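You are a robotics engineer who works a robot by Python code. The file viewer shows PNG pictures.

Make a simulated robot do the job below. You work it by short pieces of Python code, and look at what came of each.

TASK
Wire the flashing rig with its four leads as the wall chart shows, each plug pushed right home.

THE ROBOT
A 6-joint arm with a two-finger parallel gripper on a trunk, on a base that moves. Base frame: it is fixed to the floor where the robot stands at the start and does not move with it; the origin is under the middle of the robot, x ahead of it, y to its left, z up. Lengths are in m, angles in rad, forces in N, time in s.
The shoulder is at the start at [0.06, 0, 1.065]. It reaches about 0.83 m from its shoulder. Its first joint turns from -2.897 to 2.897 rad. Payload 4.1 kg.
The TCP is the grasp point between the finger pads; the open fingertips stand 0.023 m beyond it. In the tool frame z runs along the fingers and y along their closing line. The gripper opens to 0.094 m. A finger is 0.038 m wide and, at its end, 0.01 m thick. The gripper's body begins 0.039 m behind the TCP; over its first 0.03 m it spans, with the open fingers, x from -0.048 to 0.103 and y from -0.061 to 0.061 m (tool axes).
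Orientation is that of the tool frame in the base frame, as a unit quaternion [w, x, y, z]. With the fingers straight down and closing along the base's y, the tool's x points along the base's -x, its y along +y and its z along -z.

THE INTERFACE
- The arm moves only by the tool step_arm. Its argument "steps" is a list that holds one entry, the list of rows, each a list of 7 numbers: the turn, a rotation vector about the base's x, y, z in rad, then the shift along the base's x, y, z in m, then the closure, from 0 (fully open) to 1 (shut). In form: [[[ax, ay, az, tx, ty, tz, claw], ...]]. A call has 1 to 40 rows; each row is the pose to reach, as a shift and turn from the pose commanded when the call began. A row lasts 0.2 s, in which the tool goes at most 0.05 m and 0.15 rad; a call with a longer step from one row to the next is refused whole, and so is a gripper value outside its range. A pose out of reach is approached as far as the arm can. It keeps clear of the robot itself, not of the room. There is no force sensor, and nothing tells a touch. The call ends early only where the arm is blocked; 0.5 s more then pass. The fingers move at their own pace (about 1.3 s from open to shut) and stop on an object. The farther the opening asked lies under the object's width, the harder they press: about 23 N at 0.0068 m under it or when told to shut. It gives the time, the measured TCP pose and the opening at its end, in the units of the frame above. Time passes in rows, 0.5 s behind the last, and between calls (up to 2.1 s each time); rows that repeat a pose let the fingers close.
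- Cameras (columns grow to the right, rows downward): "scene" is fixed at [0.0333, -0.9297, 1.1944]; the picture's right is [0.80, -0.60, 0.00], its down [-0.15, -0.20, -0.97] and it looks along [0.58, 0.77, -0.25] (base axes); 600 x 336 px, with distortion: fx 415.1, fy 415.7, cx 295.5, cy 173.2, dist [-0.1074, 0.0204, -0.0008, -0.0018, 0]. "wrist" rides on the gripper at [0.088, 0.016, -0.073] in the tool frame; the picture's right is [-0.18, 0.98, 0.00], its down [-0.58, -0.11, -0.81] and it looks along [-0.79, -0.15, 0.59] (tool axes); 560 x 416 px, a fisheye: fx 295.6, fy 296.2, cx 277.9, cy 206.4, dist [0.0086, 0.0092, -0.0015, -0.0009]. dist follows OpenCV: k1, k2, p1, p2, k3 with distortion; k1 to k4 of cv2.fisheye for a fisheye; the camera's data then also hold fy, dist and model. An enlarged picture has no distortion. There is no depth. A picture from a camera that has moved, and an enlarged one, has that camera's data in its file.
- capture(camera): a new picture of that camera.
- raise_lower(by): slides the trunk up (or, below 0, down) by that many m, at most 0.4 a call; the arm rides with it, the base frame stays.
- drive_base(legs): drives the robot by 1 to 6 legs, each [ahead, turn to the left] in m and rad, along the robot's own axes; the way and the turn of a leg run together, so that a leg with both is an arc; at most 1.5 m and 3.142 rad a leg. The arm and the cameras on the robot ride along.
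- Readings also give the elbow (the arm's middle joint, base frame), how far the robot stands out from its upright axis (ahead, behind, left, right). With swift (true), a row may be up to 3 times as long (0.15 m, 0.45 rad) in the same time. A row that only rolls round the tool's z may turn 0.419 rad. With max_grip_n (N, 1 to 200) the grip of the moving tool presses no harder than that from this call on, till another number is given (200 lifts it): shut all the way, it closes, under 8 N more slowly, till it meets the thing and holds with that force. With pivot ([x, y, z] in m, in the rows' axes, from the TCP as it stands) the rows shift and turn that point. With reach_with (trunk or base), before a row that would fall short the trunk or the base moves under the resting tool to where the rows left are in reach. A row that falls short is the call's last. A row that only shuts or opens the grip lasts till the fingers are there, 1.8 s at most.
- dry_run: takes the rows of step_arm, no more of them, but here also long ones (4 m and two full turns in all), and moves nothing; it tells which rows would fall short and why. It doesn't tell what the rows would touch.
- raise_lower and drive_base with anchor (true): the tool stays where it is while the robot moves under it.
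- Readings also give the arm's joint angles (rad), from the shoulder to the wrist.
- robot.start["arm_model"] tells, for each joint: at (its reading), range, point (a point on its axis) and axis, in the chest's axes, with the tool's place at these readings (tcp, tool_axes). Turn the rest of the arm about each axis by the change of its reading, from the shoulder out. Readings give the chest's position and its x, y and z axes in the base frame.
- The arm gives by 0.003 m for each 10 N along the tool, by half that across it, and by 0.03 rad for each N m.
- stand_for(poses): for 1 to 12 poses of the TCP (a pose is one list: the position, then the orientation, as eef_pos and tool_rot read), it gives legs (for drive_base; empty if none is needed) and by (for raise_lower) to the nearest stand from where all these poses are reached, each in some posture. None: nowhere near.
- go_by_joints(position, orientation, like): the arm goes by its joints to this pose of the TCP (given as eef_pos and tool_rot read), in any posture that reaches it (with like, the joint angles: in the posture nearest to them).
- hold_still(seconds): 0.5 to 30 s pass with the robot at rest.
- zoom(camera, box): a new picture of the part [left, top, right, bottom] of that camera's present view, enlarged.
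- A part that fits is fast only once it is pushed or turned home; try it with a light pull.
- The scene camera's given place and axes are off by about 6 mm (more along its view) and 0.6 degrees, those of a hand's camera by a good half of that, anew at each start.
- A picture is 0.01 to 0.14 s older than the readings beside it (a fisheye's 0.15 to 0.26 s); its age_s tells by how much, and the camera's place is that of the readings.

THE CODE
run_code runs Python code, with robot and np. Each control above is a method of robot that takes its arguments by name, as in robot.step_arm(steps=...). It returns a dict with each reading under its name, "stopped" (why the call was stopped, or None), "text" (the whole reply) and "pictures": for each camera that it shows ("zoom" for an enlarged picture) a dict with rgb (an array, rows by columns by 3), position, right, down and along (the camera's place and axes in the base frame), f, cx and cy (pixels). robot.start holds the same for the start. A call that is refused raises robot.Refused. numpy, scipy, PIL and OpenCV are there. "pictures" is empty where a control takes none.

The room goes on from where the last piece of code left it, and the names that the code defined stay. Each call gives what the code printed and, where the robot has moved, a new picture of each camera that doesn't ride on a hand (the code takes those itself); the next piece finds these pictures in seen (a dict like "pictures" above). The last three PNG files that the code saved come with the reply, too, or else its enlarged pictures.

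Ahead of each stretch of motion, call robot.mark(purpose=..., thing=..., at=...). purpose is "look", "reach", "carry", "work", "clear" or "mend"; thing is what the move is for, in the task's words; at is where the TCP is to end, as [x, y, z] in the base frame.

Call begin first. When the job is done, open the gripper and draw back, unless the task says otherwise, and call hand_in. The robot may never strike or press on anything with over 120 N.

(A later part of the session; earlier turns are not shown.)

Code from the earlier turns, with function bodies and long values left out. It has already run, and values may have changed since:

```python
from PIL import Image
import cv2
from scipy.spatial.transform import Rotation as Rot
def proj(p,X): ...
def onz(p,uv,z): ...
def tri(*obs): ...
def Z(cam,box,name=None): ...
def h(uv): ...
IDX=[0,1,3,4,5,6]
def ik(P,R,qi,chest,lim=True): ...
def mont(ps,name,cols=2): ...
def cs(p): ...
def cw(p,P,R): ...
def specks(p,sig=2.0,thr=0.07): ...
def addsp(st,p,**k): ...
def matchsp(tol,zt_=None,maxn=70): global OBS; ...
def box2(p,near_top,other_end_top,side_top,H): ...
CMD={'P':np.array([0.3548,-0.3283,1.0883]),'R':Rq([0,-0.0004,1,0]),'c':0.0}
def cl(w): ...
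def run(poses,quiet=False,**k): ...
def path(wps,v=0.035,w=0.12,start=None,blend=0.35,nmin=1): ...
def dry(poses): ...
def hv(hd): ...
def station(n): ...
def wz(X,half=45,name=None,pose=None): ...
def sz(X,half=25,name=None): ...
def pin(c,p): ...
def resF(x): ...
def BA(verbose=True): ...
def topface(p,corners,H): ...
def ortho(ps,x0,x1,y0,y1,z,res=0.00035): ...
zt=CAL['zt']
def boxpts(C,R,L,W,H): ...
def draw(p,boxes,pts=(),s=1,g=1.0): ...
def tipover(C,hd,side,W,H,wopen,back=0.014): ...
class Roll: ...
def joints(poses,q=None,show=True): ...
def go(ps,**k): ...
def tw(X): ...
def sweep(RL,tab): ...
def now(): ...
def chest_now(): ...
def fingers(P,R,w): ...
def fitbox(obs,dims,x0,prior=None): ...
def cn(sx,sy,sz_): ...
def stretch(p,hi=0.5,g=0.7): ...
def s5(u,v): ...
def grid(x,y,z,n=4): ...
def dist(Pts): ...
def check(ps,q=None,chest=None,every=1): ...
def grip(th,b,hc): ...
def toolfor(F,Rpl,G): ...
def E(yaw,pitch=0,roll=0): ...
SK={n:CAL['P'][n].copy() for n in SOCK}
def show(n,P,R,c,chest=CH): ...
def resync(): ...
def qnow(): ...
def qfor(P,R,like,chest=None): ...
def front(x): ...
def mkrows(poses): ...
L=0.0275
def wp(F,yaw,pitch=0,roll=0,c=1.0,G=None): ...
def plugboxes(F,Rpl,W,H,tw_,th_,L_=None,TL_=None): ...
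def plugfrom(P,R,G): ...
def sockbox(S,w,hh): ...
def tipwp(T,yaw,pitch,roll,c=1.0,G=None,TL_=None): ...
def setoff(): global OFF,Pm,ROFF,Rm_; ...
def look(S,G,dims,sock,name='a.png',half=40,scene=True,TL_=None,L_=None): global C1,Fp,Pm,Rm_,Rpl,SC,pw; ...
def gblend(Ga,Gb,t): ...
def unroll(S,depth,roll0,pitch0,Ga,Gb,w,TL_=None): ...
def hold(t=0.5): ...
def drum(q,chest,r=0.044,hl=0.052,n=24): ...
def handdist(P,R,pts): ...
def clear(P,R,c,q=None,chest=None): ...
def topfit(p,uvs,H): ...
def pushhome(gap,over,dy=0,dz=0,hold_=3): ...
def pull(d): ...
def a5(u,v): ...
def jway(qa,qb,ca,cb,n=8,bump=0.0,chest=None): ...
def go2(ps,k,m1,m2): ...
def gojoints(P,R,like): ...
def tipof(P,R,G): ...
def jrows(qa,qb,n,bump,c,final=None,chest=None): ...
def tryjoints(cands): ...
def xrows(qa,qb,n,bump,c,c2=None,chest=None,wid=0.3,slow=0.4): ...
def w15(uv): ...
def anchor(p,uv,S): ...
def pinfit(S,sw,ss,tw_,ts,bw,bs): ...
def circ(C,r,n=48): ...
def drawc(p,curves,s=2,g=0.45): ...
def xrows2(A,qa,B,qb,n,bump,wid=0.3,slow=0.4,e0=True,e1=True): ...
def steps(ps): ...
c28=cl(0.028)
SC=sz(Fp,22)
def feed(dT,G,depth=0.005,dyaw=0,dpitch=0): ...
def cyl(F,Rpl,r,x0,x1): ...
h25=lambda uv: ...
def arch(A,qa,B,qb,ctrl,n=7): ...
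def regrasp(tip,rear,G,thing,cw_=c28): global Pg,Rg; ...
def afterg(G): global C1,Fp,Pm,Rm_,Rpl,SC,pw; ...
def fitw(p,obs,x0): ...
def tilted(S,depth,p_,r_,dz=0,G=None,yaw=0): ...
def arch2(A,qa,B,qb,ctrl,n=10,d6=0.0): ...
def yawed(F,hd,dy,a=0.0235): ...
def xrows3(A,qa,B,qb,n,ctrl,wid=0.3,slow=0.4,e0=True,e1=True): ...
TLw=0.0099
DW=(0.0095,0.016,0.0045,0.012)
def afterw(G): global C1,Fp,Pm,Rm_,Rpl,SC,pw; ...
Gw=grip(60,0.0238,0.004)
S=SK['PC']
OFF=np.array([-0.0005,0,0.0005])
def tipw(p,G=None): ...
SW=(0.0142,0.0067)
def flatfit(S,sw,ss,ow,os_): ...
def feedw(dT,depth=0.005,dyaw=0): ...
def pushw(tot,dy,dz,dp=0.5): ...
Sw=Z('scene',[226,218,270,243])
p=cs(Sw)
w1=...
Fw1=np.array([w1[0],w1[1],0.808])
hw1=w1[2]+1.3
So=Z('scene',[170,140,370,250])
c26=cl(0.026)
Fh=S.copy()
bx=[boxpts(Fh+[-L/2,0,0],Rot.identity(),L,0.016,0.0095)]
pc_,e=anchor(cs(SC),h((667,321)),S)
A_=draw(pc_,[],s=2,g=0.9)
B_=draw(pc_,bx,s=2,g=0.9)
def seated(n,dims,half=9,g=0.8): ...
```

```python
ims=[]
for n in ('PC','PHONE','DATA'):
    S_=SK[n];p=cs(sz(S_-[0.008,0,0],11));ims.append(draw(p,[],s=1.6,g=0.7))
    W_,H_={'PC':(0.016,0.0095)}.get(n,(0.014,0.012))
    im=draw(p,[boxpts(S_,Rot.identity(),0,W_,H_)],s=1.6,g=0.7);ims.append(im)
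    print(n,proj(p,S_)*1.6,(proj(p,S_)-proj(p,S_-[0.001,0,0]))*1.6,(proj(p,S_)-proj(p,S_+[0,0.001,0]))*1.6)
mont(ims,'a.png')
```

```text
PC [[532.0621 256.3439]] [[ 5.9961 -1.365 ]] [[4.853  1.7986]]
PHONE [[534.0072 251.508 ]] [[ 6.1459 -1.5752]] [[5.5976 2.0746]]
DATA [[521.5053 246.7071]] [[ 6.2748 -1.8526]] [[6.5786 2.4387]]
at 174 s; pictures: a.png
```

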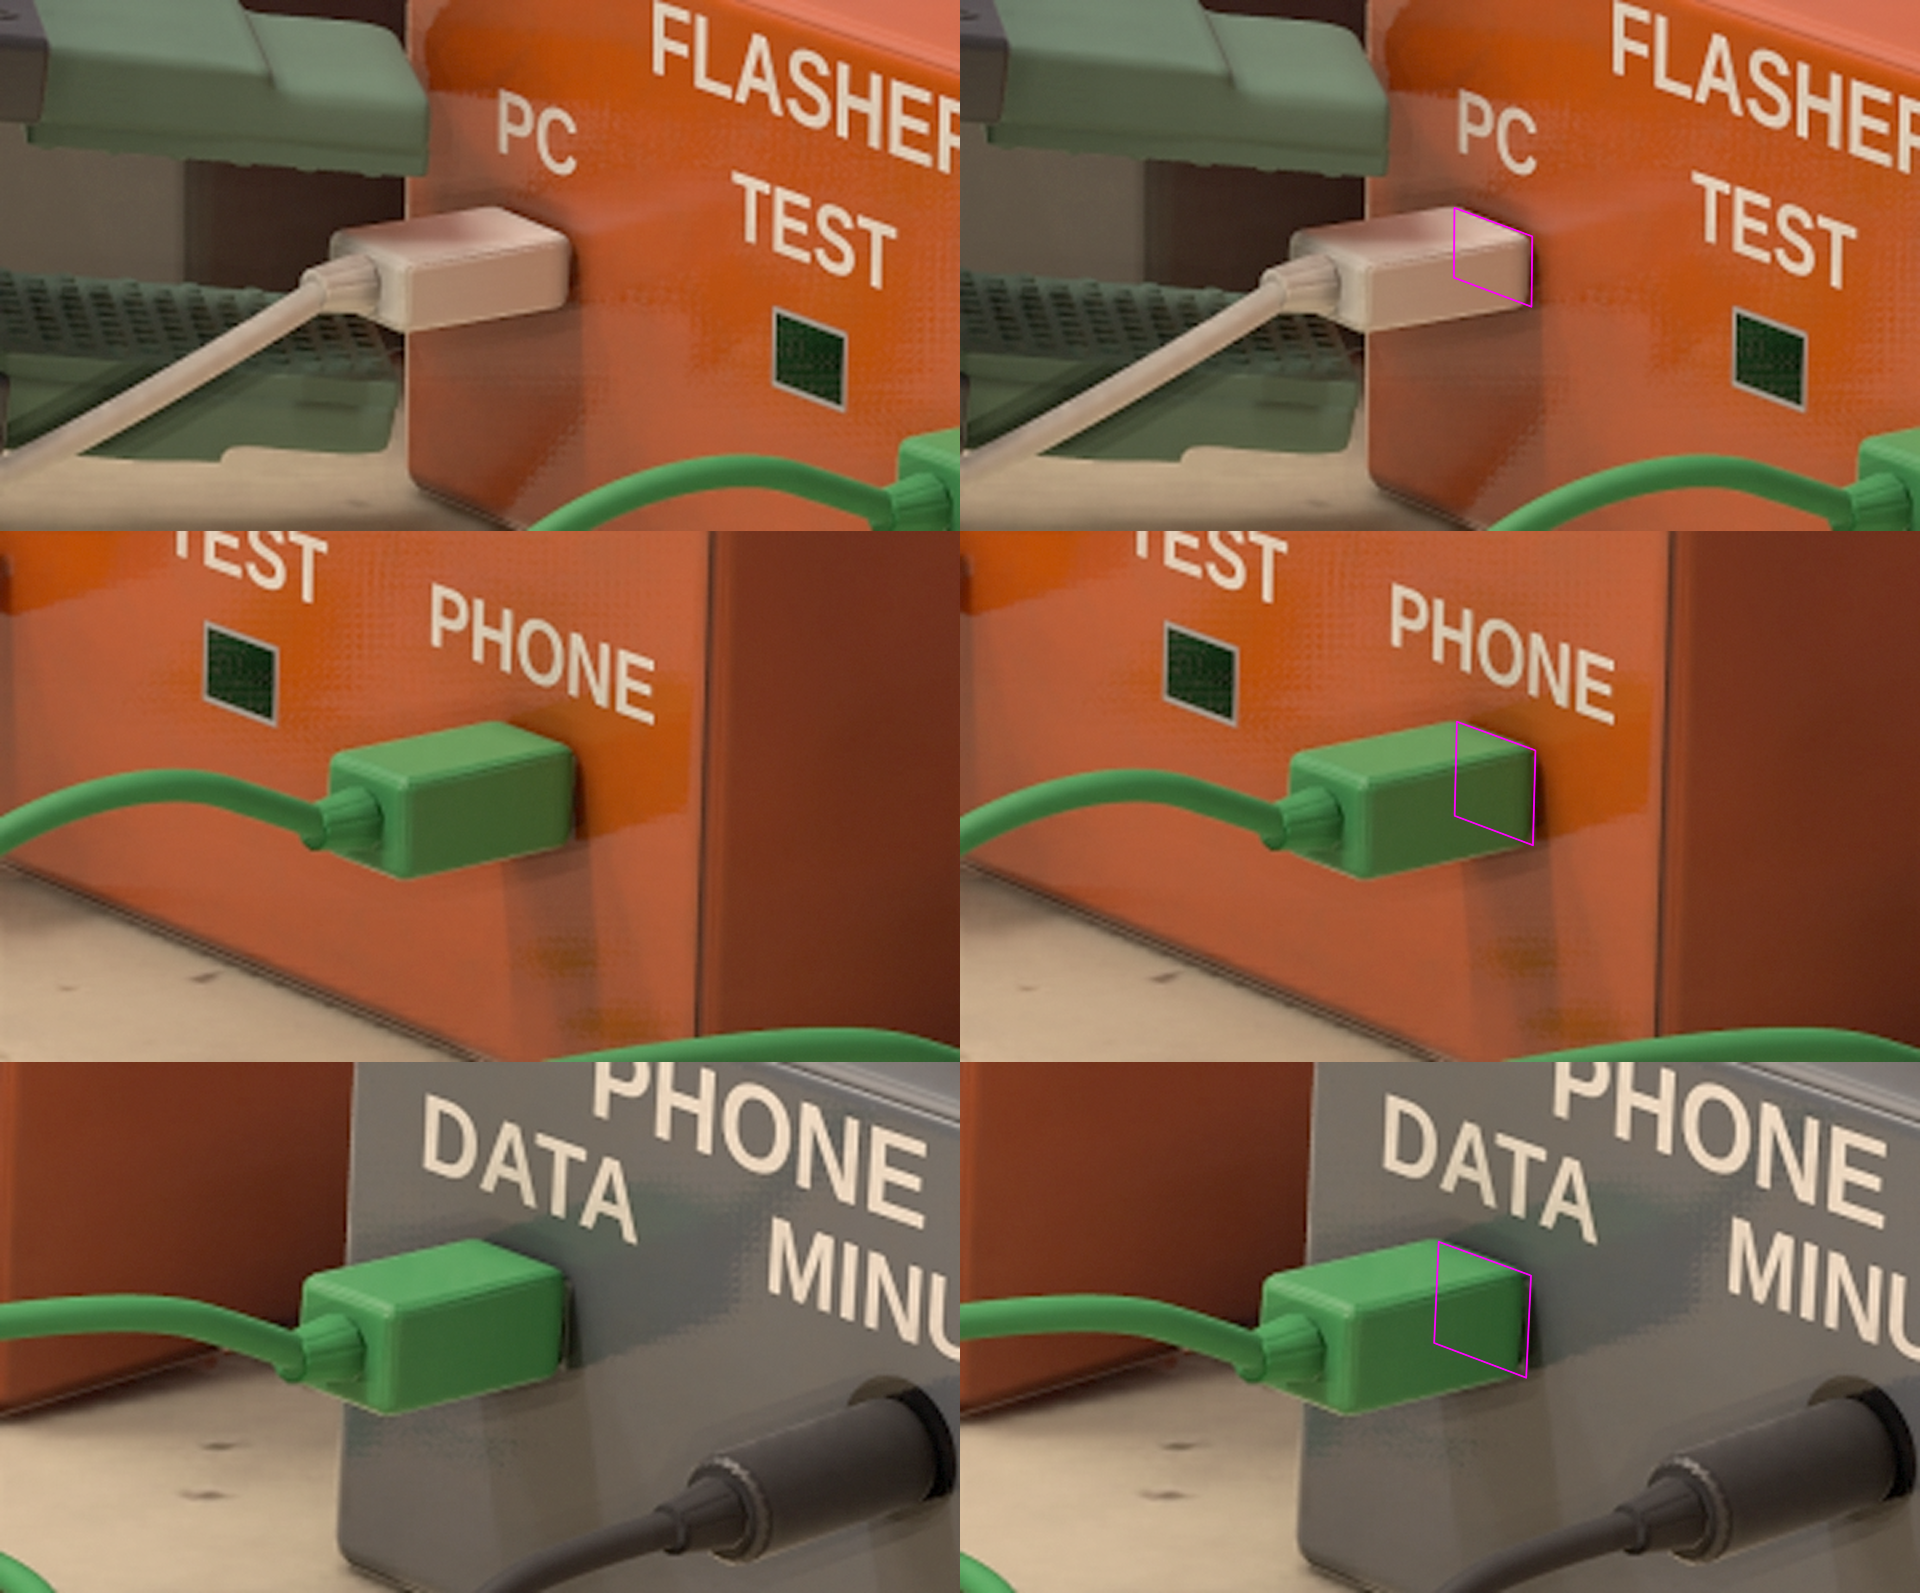

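```python
Gw1=grip(59,0.0228,0.004)
Fq,hq=yawed(Fw1,hw1,-101.5-hw1,0.021)
Pg,Rg=toolfor(Fq,E(hq),Gw1);Hv=(Pg+[0,0,0.024],Rg,c28)
qb=qfor(Hv[0],Rg,[-0.1,0.83,2.15,1.95,-1.1,2.9]);print(qb,qfor(Pg,Rg,qb[IDX]))
P0=CMD['P'].copy();R0=CMD['R']
A0=(P0+[-0.002,0.017,0.004],R0,c26);A=(P0+[-0.012,0.022,0.028],R0,c28);qa=qfor(A[0],R0,[-0.199,1.066,1.829,0.775,-1.272,1.389])
mid=arch(A,qa,Hv,qb,[[0.66,0.0,0.905],[0.51,-0.09,0.90]],n=8)
ps=path([A0,A]+mid+[Hv],v=0.016,w=0.13,blend=0.4);ps.append(ps[-1]);print(len(ps))
steps(ps);check(ps,every=2);dry(ps+[(Pg+[0,0,z],Rg,c28) for z in (0.015,0.007,0)])
# lower finger against the seated plug and its cord
def fingerdist(P,R,c,pts):
    w=(1-c)*0.0943;loc=R.inv().apply(np.array(pts)-P);o=[]
    for s in (-1,1):
        lo=np.array([-0.019,min(s*w/2,s*(w/2+0.014)),-0.039]);hi=np.array([0.019,max(s*w/2,s*(w/2+0.014)),0.023]);d=np.maximum(lo-loc,loc-hi)
        o.append(round(float(np.where((d>0).any(1),np.linalg.norm(np.maximum(d,0),axis=1),d.max(1)).min())*1e3,1))
    return o
plugpts=np.vstack([S+np.array([x,y,z+0.05*-x]) for x in np.linspace(-L,0,8) for y in np.linspace(-0.008,0.008,5) for z in (-0.005,0,0.005)]+[S+np.array([x,y,z]) for x in (-0.031,-0.036) for y in (-0.004,0.004) for z in (-0.002,0.005)])
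for p in ps[:7]: print(np.round((p[0]-P0)*1e3,1),fingerdist(*p,plugpts))
```

```text
[-0.0998  0.7479  0.      2.1775  1.9835 -1.1056  2.9102] [-0.0998  0.8262  0.      2.1463  1.9612 -1.0872  2.9589]
25
[(4, 0.0), (11, 0.0), (14, 0.0), (14, 0.03), (13, 0.12), (13, 0.13), (15, 0.13), (16, 0.13), (16, 0.12), (16, 0.11), (16, 0.11), (16, 0.11), (16, 0.11), (16, 0.11), (16, 0.12), (15, 0.12), (15, 0.12), (15, 0.13), (13, 0.13), (12, 0.13), (11, 0.13), (10, 0.13), (7, 0.1), (2, 0.03), (0, 0.0)]
0 [ 0.73  -0.005  0.846] [-0.21  1.06  1.84  0.78 -1.27  1.39] dq 0.01   [(1.3, 'finger', 'flasher'), (3.7, 'rail', 'table')]
2 [0.723 0.01  0.862] [-0.25  1.01  1.88  0.82 -1.27  1.37] dq 0.04   [(17.6, 'finger', 'flasher'), (19.2, 'rail', 'table')]
4 [0.705 0.009 0.879] [-0.28  0.94  1.94  0.94 -1.26  1.46] dq 0.09   [(30.6, 'finger', 'flasher'), (35.1, 'rail', 'table')]
6 [ 0.679 -0.001  0.886] [-0.31  0.88  1.99  1.12 -1.25  1.61] dq 0.09   [(42.0, 'rail', 'table'), (45.3, 'body', 'table')]
8 [ 0.651 -0.014  0.891] [-0.32  0.83  2.04  1.27 -1.24  1.77] dq 0.08   [(48.0, 'rail', 'table'), (51.8, 'body', 'table')]
10 [ 0.624 -0.028  0.893] [-0.32  0.79  2.09  1.4  -1.23  1.93] dq 0.08   [(52.7, 'rail', 'table'), (57.1, 'body', 'table')]
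12 [ 0.596 -0.043  0.893] [-0.3   0.76  2.14  1.51 -1.22  2.09] dq 0.08   [(56.5, 'rail', 'table'), (56.8, 'finger', 'table')]
14 [ 0.57  -0.059  0.891] [-0.28  0.73  2.18  1.61 -1.21  2.26] dq 0.08   [(54.9, 'finger', 'table'), (59.2, 'block', 'table')]
16 [ 0.544 -0.075  0.886] [-0.25  0.71  2.21  1.71 -1.18  2.43] dq 0.09   [(51.2, 'finger', 'table'), (56.1, 'block', 'table')]
18 [ 0.521 -0.091  0.878] [-0.2   0.71  2.22  1.8  -1.16  2.6 ] dq 0.08   [(45.5, 'finger', 'table'), (51.7, 'block', 'table')]
20 [ 0.505 -0.104  0.868] [-0.15  0.72  2.21  1.89 -1.13  2.76] dq 0.08   [(37.7, 'finger', 'table'), (45.8, 'block', 'table')]
22 [ 0.496 -0.113  0.858] [-0.11  0.75  2.18  1.97 -1.11  2.89] dq 0.05   [(29.2, 'finger', 'table'), (39.5, 'block', 'table')]
24 [ 0.495 -0.114  0.856] [-0.1   0.75  2.18  1.98 -1.11  2.91] dq 0.00   [(28.0, 'finger', 'table'), (38.7, 'block', 'table')]
every row is in reach
[-0.4  3.8  0.9] [4.6, 10.8]
[-2.  14.4  4.2] [3.2, 13.9]
[-7.2 19.6 16.4] [8.2, 27.0]
[-14.6  20.7  27.9] [14.2, 39.4]
[-25.6  17.7  33.4] [20.9, 45.1]
[-37.6  13.6  37.6] [29.9, 51.9]
[-51.    8.1  41. ] [37.6, 60.0]
at 174 s; pictures: scene
```

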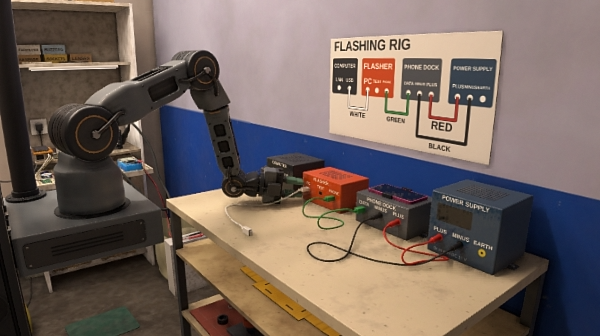

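```python
A0=(P0+[-0.002,0.021,0.003],R0,c26);A=(P0+[-0.011,0.024,0.028],R0,c28);qa=qfor(A[0],R0,[-0.199,1.066,1.829,0.775,-1.272,1.389])
mid=arch(A,qa,Hv,qb,[[0.66,0.0,0.905],[0.51,-0.09,0.90]],n=8)
ps=path([A0,A]+mid+[Hv],v=0.016,w=0.13,blend=0.4);ps.append(ps[-1])
for p in ps[:5]: print(np.round((p[0]-P0)*1e3,1),fingerdist(*p,plugpts))
robot.mark(purpose='reach',thing='second plug of the white lead',at=[float(v) for v in Pg])
go(ps)
Pm,Rm_=now();print(Pm-CMD['P'],(Rm_*CMD['R'].inv()).as_rotvec())
C1=wz(Fw1+E(hw1).apply([-0.008,0,0]),55,pose=(Pm,Rm_));pw=cw(C1,Pm,Rm_)
mont([draw(pw,[],s=1.5,g=1.0),draw(pw,plugboxes(Fw1,E(hw1),*DW,None,TLw),s=1.5,g=1.0)],'a.png')
So=Z('scene',[170,140,370,250]);Image.fromarray(draw(cs(So),[],s=2.5,g=0.9)).save('b.png')
```

```text
[-0.4  3.9  0.6] [5.0, 10.4]
[-1.6 15.4  2.5] [5.2, 12.2]
[-5.5 22.2 12.7] [10.1, 24.1]
[-11.8  23.1  26. ] [14.9, 37.6]
[-22.5  20.1  32.5] [19.7, 44.1]
t 179.7 stopped None rows 25 cmd [ 0.4949 -0.1139  0.8561] meas-cmd mm [-0.1  0.3 -1.1] rot mrad [ 3.2 -0.4  2.2] fk-cmd [-0.5 -0.1 -1. ] [ 1.9  1.1 -0.3] open 0.028 q [-0.099, 0.75, 0.0, 2.178, 1.983, -1.103, 2.911] [-0.495, 0.095]
[-0.0008  0.0002 -0.0004] [0.0023 0.0006 0.0005]
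at 180 s; pictures: scene, a.png, b.png
```

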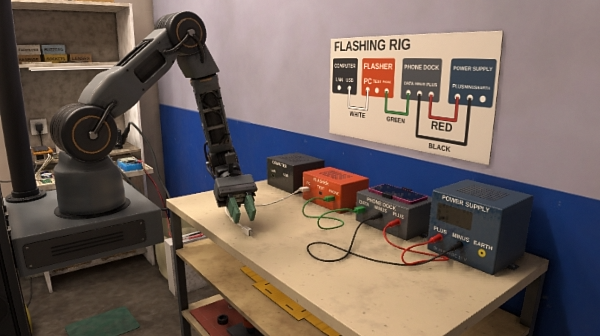

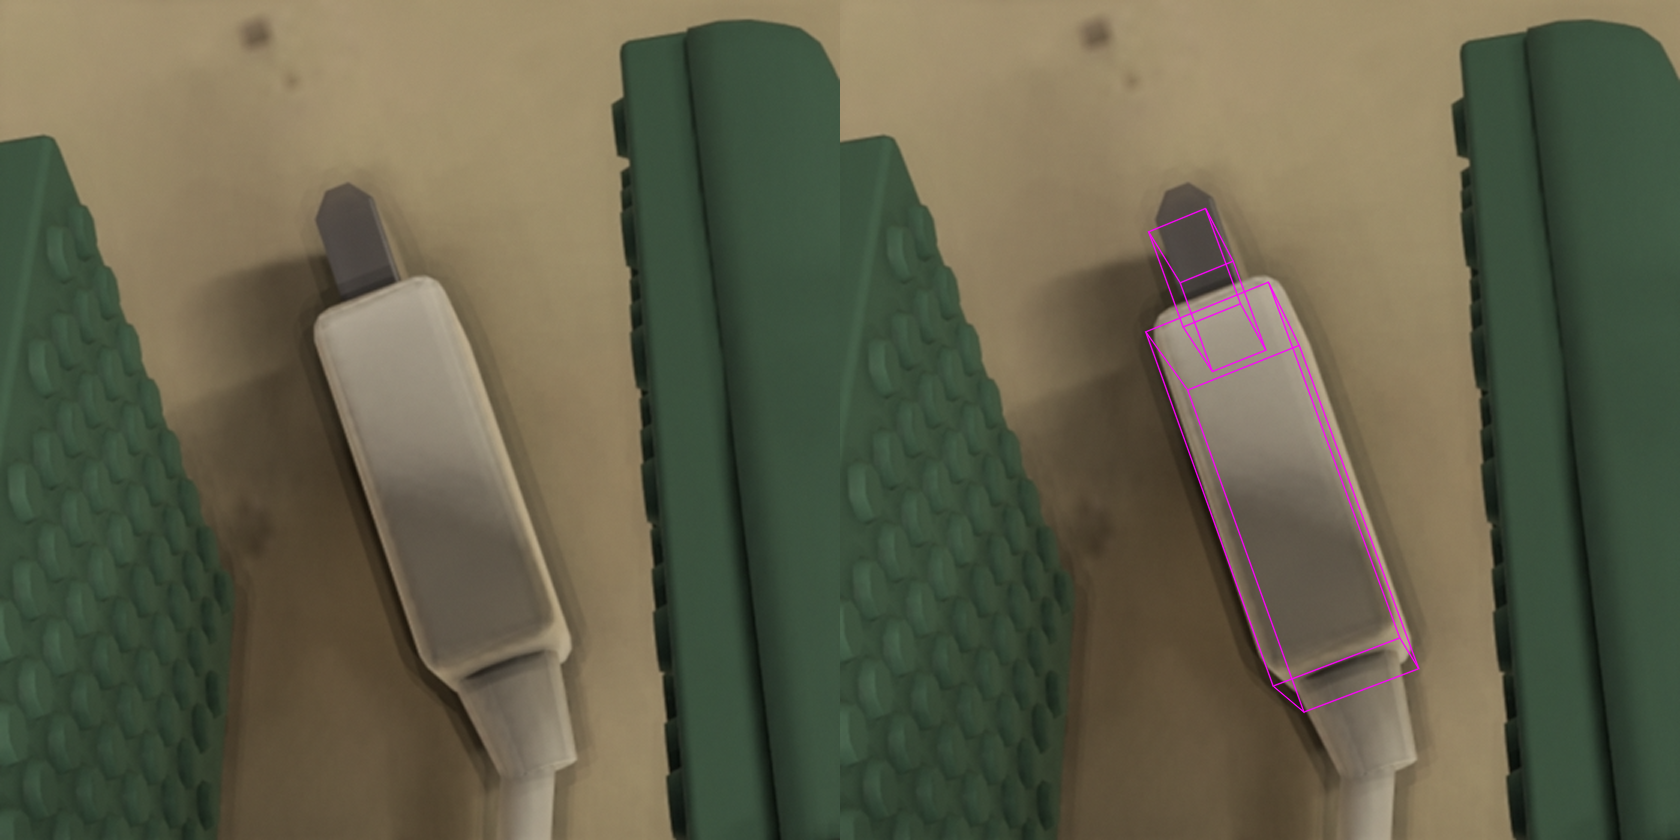

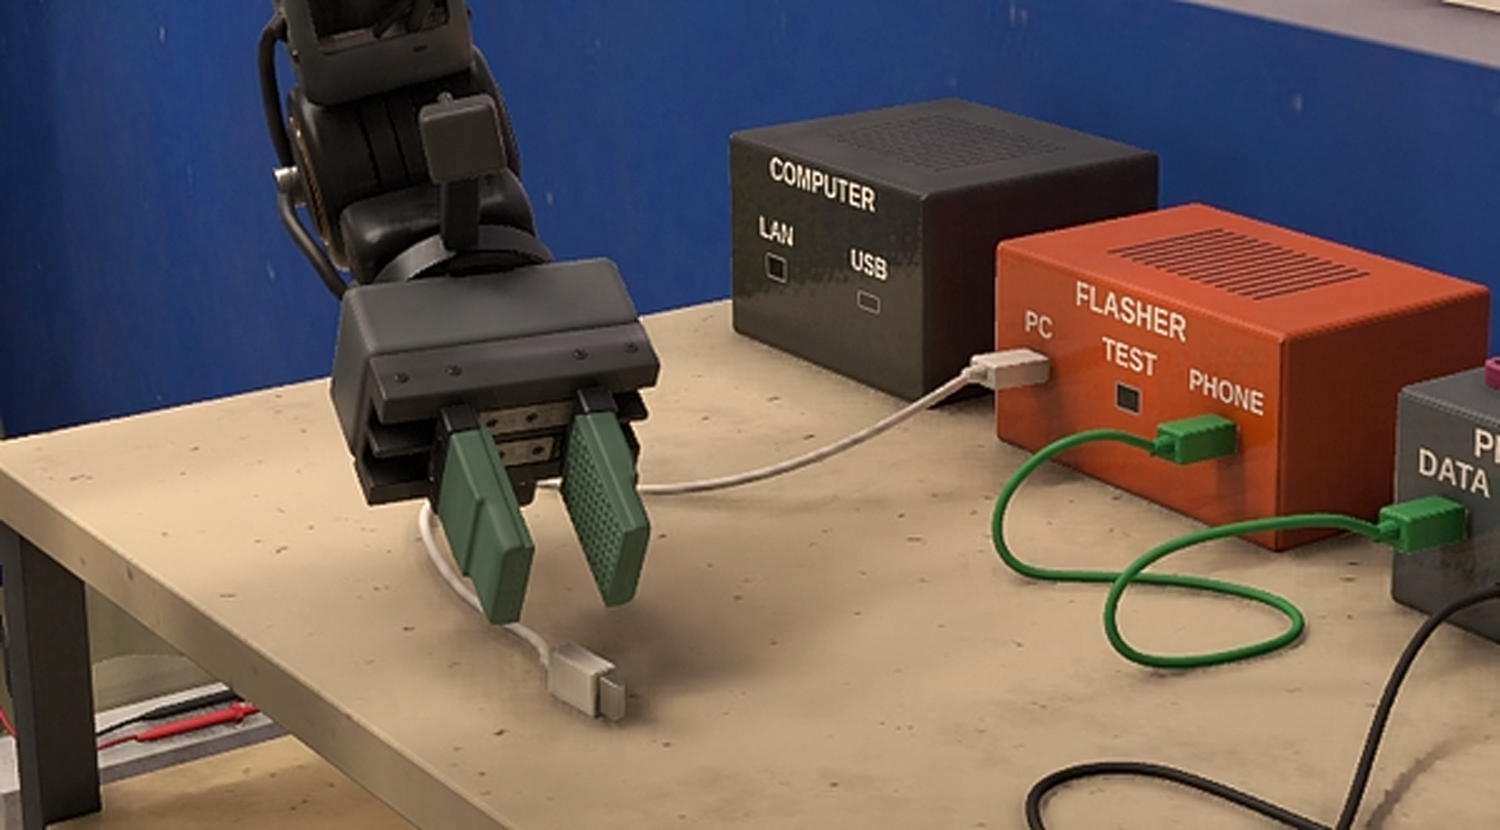

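```python
Ff,hd=topfit(pw,[w15(u) for u in [(432,676),(561,625),(433,271),(310,321)]],0.0155)
F=np.array([Ff[0],Ff[1],0.808]);setoff()
Fq,_=yawed(F,hd,hq-hd,0.021)
Pg,Rg=toolfor(Fq,E(hq),Gw1);Pg=Pg-OFF*[1,1,0.5];Rg=CMD['R'];print(Pg-CMD['P'])
ps=path([(Pg,Rg,c28)],v=0.009)+[(Pg,Rg,1.0)]
check(ps,every=2)
robot.mark(purpose='reach',thing='second plug of the white lead',at=[float(v) for v in Pg])
go(ps);afterw(Gw1)
```

```text
L 0.0275 W 0.0098 0.0096 hd -87.8 [ 0.493  -0.1472  0.8155]
[ 0.0005 -0.001  -0.0238]
0 [ 0.495 -0.114  0.854] [-0.1   0.75  2.18  1.98 -1.1   2.91] dq 0.00   [(26.0, 'finger', 'table'), (36.7, 'block', 'table')]
2 [ 0.495 -0.115  0.84 ] [-0.1   0.8   2.16  1.97 -1.09  2.94] dq 0.03   [(12.1, 'finger', 'table'), (22.8, 'block', 'table')]
4 [ 0.495 -0.115  0.832] [-0.1   0.83  2.15  1.96 -1.09  2.96] dq 0.01   [(4.2, 'finger', 'table'), (14.9, 'block', 'table')]
5 [ 0.495 -0.115  0.832] [-0.1   0.83  2.15  1.96 -1.09  2.96] dq 0.00   [(4.2, 'finger', 'table'), (14.9, 'block', 'table')]
t 181.9 stopped None rows 6 cmd [ 0.4953 -0.1149  0.8323] meas-cmd mm [-0.6 -0.1  0.7] rot mrad [ 3.2 -0.4  2.2] fk-cmd [ 0.1  0.4 -0.1] [0.8 1.7 1.4] open 0.0091 q [-0.098, 0.826, 0.0, 2.145, 1.96, -1.087, 2.955] [-0.495, 0.095]
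[-0.0005  0.0005  0.0008] [0.0016 0.001  0.0017]
at 182 s; pictures: scene, a.png, b.png
```

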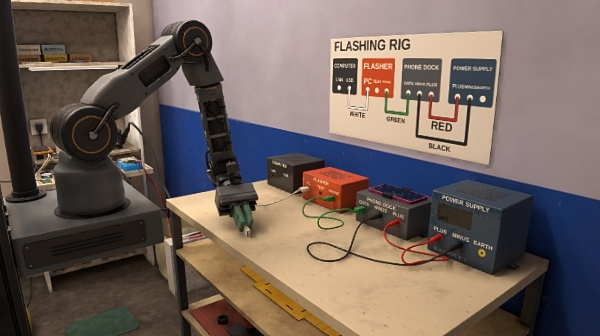

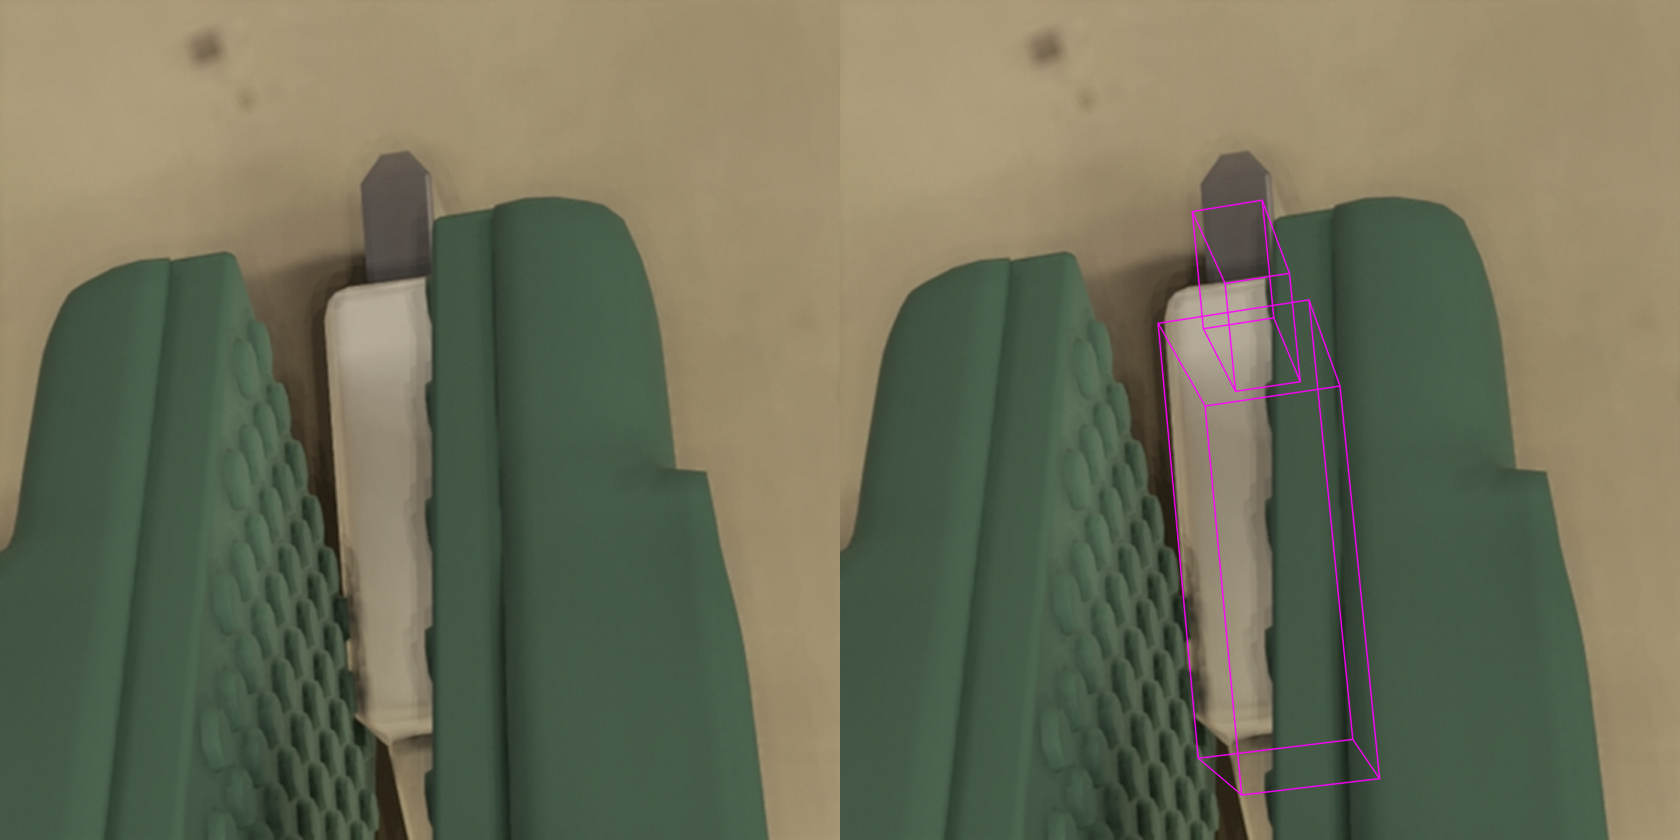

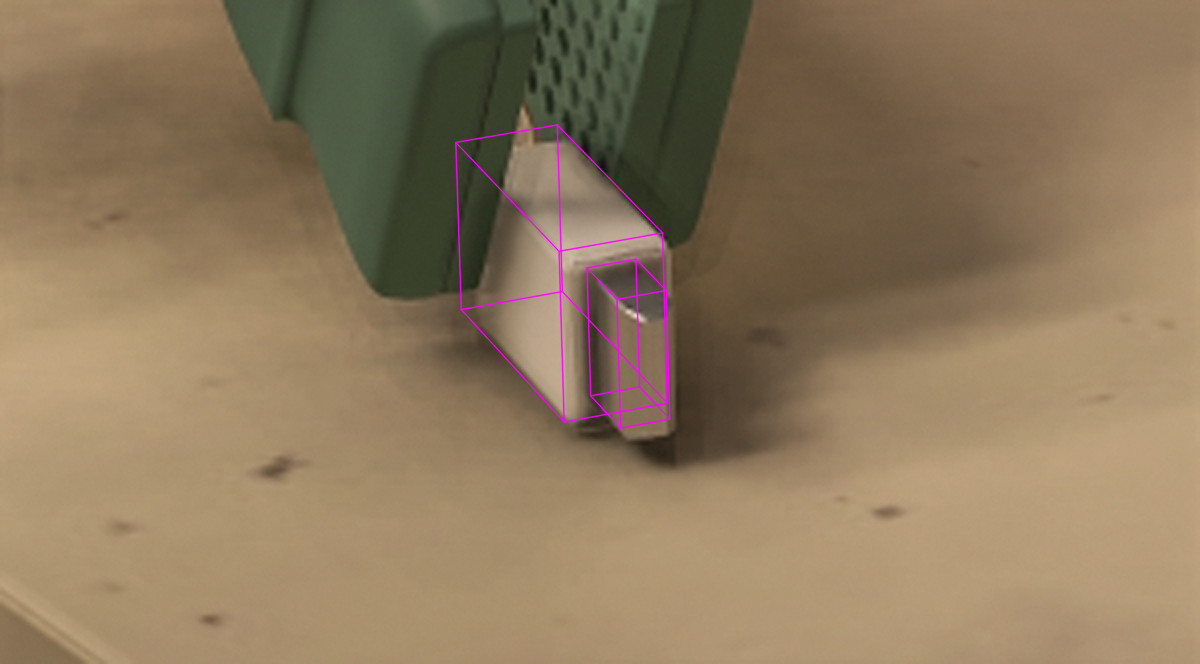

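```python
Gw=grip(59,0.0246,0.0038);Gg=Gw;S=SK['USB'];OFF=np.array([-0.0005,0.0008,-0.0008]);ROFF=Rot.identity()
B=tipwp(S+[-0.013,0,0.006],0,5.8,-87,1.0,Gw,TLw);qb=qfor(B[0],B[1],[-0.45,1.08,1.75,1.0,-1.27,1.24]);print(qb)
P0=CMD['P'].copy();R0=CMD['R']
A=(P0+[0.001,0.002,0.02],R0,1.0);qa=qfor(A[0],R0,[-0.098,0.826,2.145,1.96,-1.087,2.955])
mid=arch(A,qa,B,qb,[[0.52,-0.06,0.905],[0.67,0.085,0.905]],n=8)
ps=path([A]+mid+[B],v=0.025,w=0.125,blend=0.45);ps.append(ps[-1])
steps(ps);check(ps,every=3)
assert min(clear(*p)[0][0] for p in ps[1:])>7
robot.mark(purpose='carry',thing='second white plug to computer USB',at=[float(v) for v in B[0]])
go(ps)
So=Z('scene',[170,140,370,250]);Image.fromarray(draw(cs(So),[],s=2.5,g=0.9)).save('c.png')
look(S,Gw,DW,SW,TL_=TLw)
```

```text
[-0.4825  1.0658  0.      1.7775  1.0764 -1.3081  1.2998]
[(6, 0.0), (15, 0.02), (13, 0.12), (13, 0.12), (15, 0.12), (16, 0.12), (17, 0.12), (18, 0.12), (19, 0.12), (19, 0.12), (20, 0.12), (20, 0.12), (20, 0.12), (19, 0.12), (19, 0.12), (18, 0.12), (17, 0.12), (16, 0.12), (14, 0.12), (13, 0.12), (9, 0.09), (3, 0.03), (0, 0.0)]
0 [ 0.496 -0.114  0.838] [-0.1   0.81  2.15  1.97 -1.09  2.94] dq 0.02   [(10.2, 'finger', 'table'), (20.9, 'block', 'table')]
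3 [ 0.509 -0.092  0.867] [-0.18  0.73  2.19  1.92 -1.14  2.74] dq 0.08   [(38.2, 'finger', 'table'), (44.5, 'block', 'table')]
6 [ 0.537 -0.056  0.882] [-0.3   0.72  2.17  1.84 -1.19  2.49] dq 0.09   [(53.1, 'finger', 'table'), (54.3, 'block', 'table')]
9 [ 0.574 -0.015  0.89 ] [-0.39  0.75  2.1   1.75 -1.23  2.21] dq 0.09   [(59.3, 'block', 'table'), (59.3, 'rail', 'table')]
12 [0.616 0.027 0.89 ] [-0.46  0.82  2.    1.62 -1.26  1.93] dq 0.09   [(52.0, 'rail', 'table'), (56.7, 'body', 'table')]
15 [0.656 0.065 0.883] [-0.49  0.9   1.9   1.45 -1.28  1.66] dq 0.09   [(39.8, 'rail', 'table'), (43.7, 'body', 'table')]
18 [0.69  0.094 0.867] [-0.5   1.    1.81  1.24 -1.29  1.43] dq 0.08   [(23.0, 'rail', 'table'), (26.0, 'body', 'table')]
21 [0.707 0.106 0.852] [-0.48  1.07  1.78  1.08 -1.31  1.3 ] dq 0.02   [(9.5, 'rail', 'table'), (12.1, 'body', 'table')]
22 [0.707 0.106 0.852] [-0.48  1.07  1.78  1.08 -1.31  1.3 ] dq 0.00   [(9.5, 'rail', 'table'), (12.1, 'body', 'table')]
t 186.6 stopped None rows 23 cmd [0.7067 0.1061 0.8523] meas-cmd mm [-0.4  0.7  0.6] rot mrad [2.2 0.9 3.4] fk-cmd [ 0.3  0.  -0.1] [ 3.9 -1.7  0.7] open 0.0092 q [-0.482, 1.066, 0.0, 1.777, 1.075, -1.307, 1.304] [-0.495, 0.095]
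off [-0.0003  0.0005  0.0008] tip-S [-0.0128 -0.0002  0.0075] [  0.1096   5.7537 -86.8093]
at 187 s; pictures: scene, c.png, a.png, b.png
```

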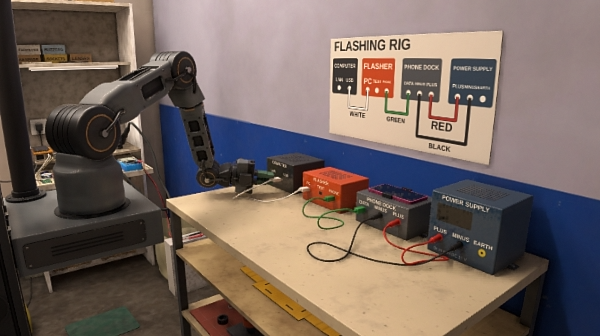

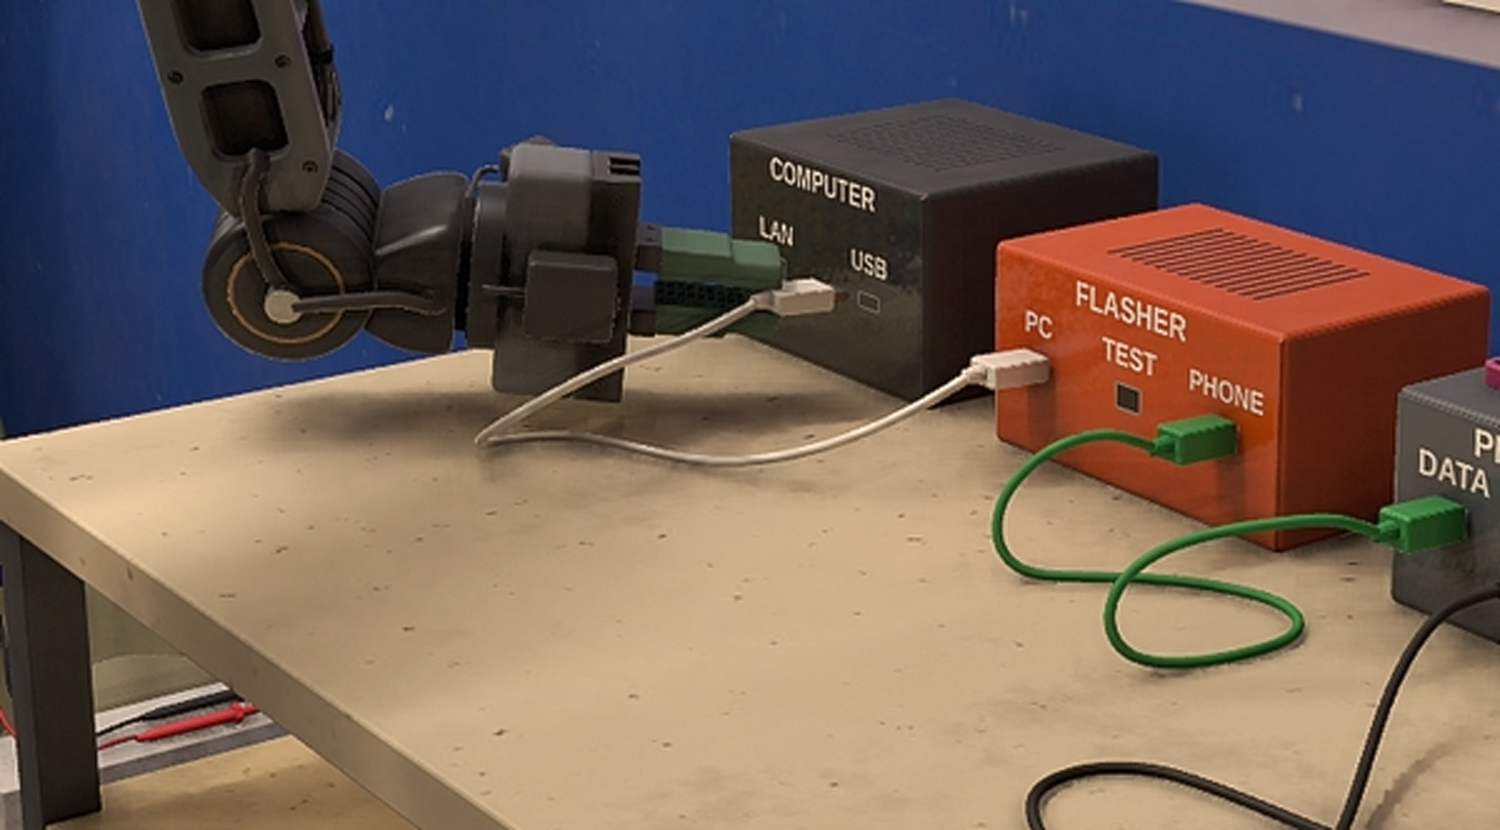

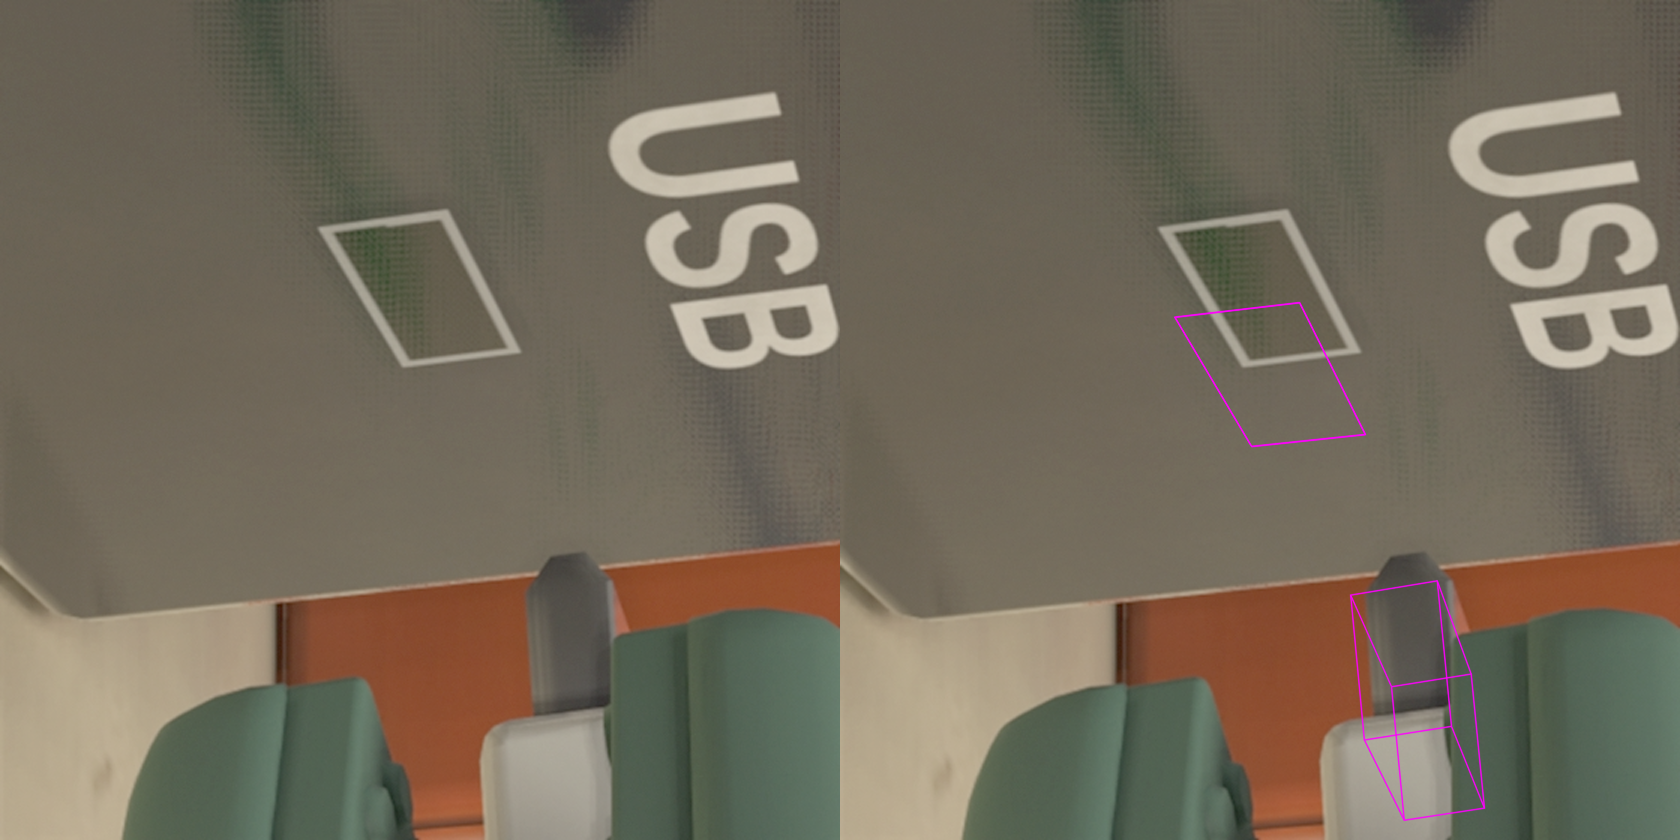

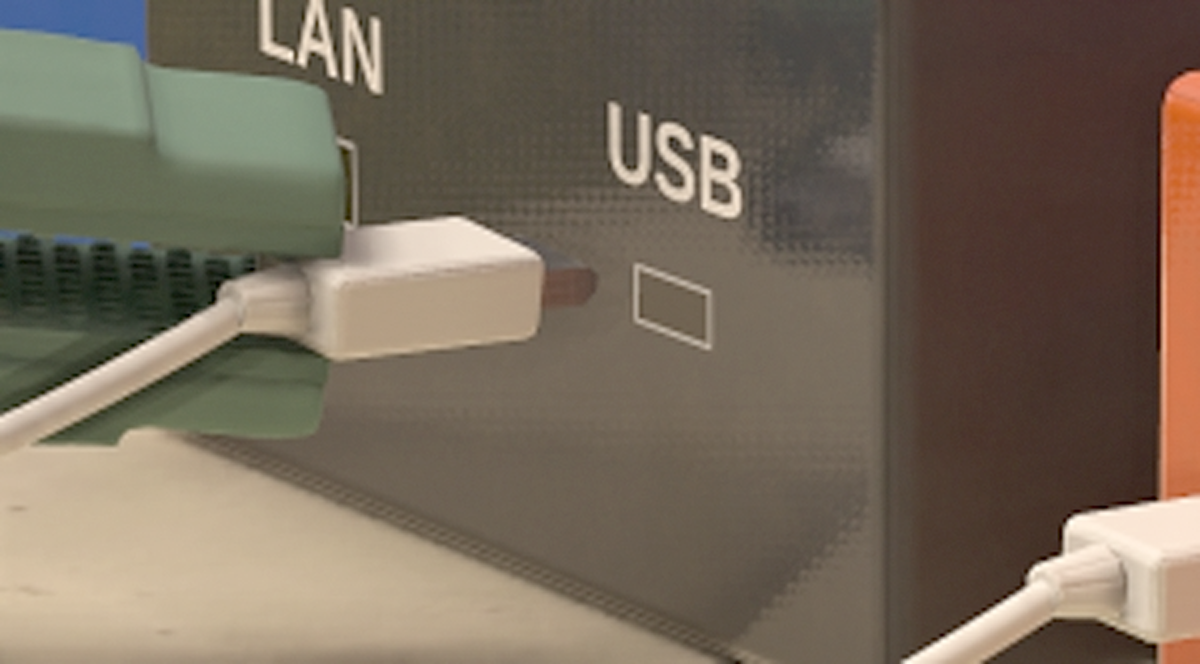

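```python
Cold=C1
look(S,Gw,DW,SW,TL_=TLw)
pw=cw(C1,Pm,Rm_);pc=cs(SC)
cor=[((318,228),(634,320)),((448,209),(634,263)),((521,352),(712,290)),((405,368),(711,350))]
X=[tri((pw,w15(a)),(pc,h(b))) for a,b in cor]
for x in X: print(x)
Su=np.mean([x[0] for x in X],axis=0);print(Su,Su-S)
```

```text
off [-0.0003  0.0005  0.0008] tip-S [-0.0128 -0.0002  0.0075] [  0.1096   5.7537 -86.8093]
(array([0.766 , 0.0928, 0.8359]), [0.0006, 0.0006])
(array([0.7661, 0.0929, 0.8427]), [0.0007, 0.0007])
(array([0.7663, 0.0783, 0.8428]), [0.0008, 0.0008])
(array([0.7661, 0.0782, 0.836 ]), [0.0008, 0.0008])
[0.7661 0.0856 0.8394] [ 0.0028  0.003  -0.0004]
at 187 s; pictures: a.png, b.png
```

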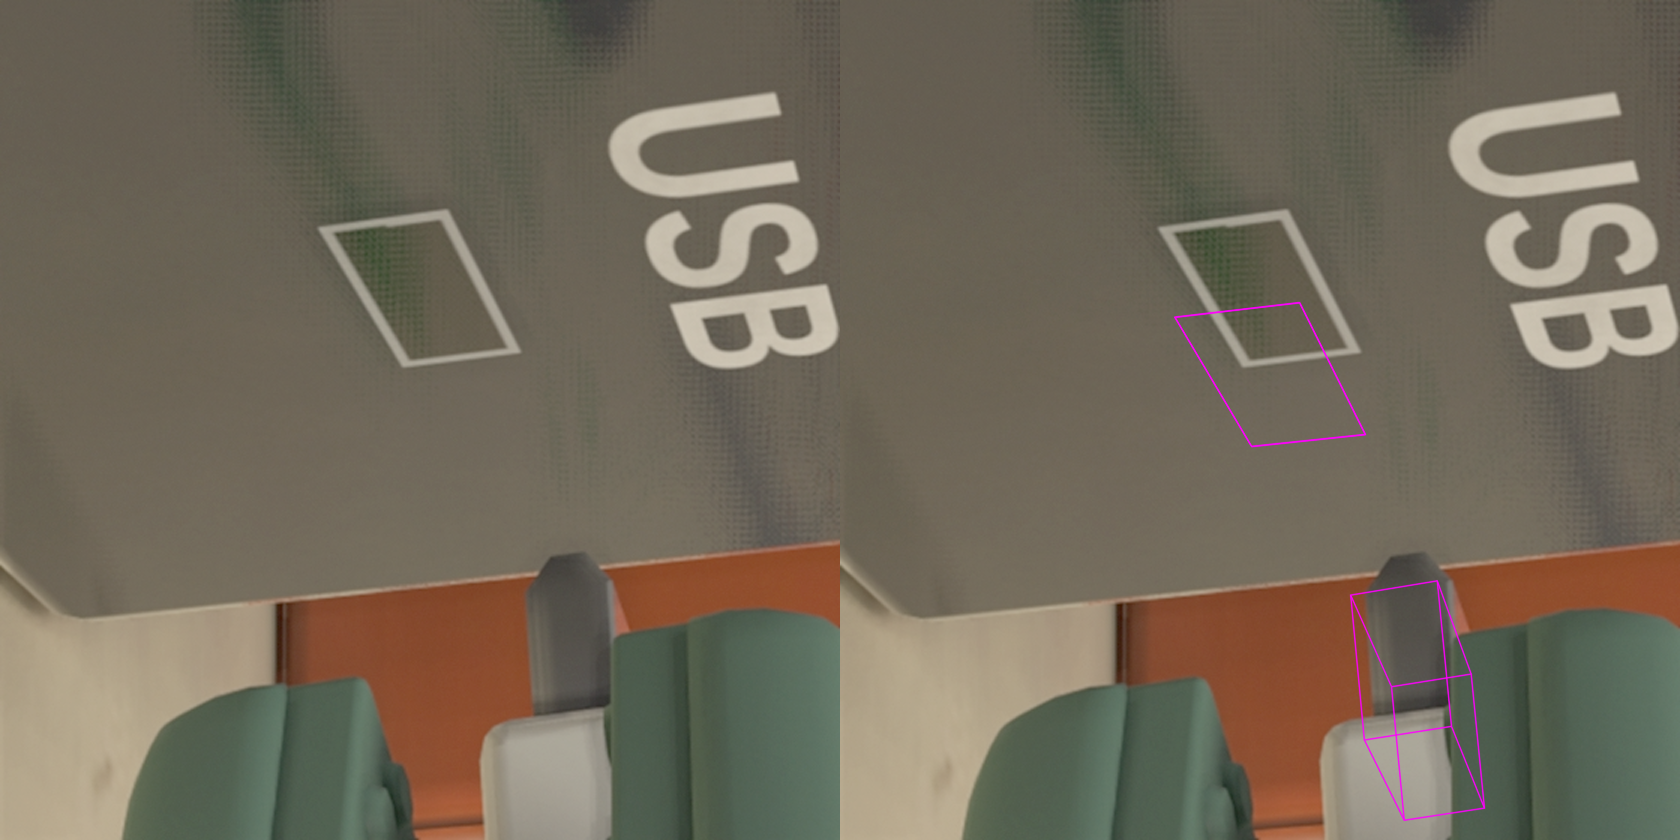

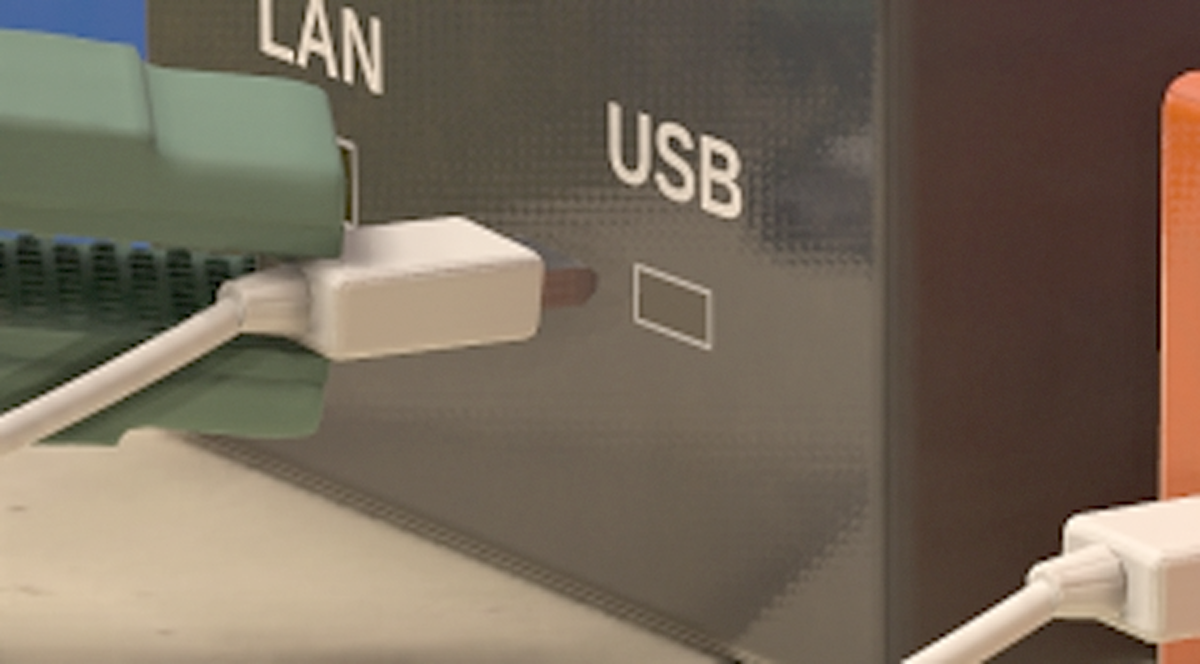

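```python
po=cs(So);print([np.round(onz(po,h25(u),0.8005),4) for u in ((737,330),(922,401))],[np.round(onz(po,h25(u),0.8005),4) for u in ((1000,441),(1279,549))])
print([np.round(onz(pc,h(u),0.8005),4) for u in ((210,440),(720,655))])
SK['USB']=S=np.array([0.7663,0.0860,0.8394])
dT,xf=flatfit(S,(426,292),(673,306),
 [((526,594),(7.6,2.25,6)),((611,580),(7.6,-2.25,6)),((534,715),(1.0,2.25,6)),((480,729),(0,4.75,8))],
 [((334,281),(-27.2,-4.5,-7.7)),((330,362),(-27.2,4.5,-7.7)),((543,258),(-0.3,-4.5,-7.7)),((538,337),(-0.3,4.5,-7.7)),((459,214),(-0.3,-4.5,7.7))])
```

```text
[array([0.7693, 0.1933, 0.8005]), array([0.7725, 0.0568, 0.8005])] [array([ 0.7656, -0.0051,  0.8005]), array([ 0.7696, -0.1656,  0.8005])]
[array([0.7667, 0.1805, 0.8005]), array([0.7649, 0.0757, 0.8005])]
fit [  0.7405   0.0827   0.848   -0.568    4.0781 -86.1396] res [-0.2 -0.1  0.1  0.3 -0.2  0.4 -0.3 -0.2  0.8 -0.3  0.  -0.7 -0.4 -0.3 -1.1 -0.4  0.9  1.  -0.2 -1.7  0.7]
shifts [-0.      0.0002 -0.0008] [0.0002 0.0001 0.0009] tip-S [-0.0159 -0.0034  0.0079] ypr [ -0.568    4.0781 -86.1396]
at 187 s; pictures: a.png, b.png
```

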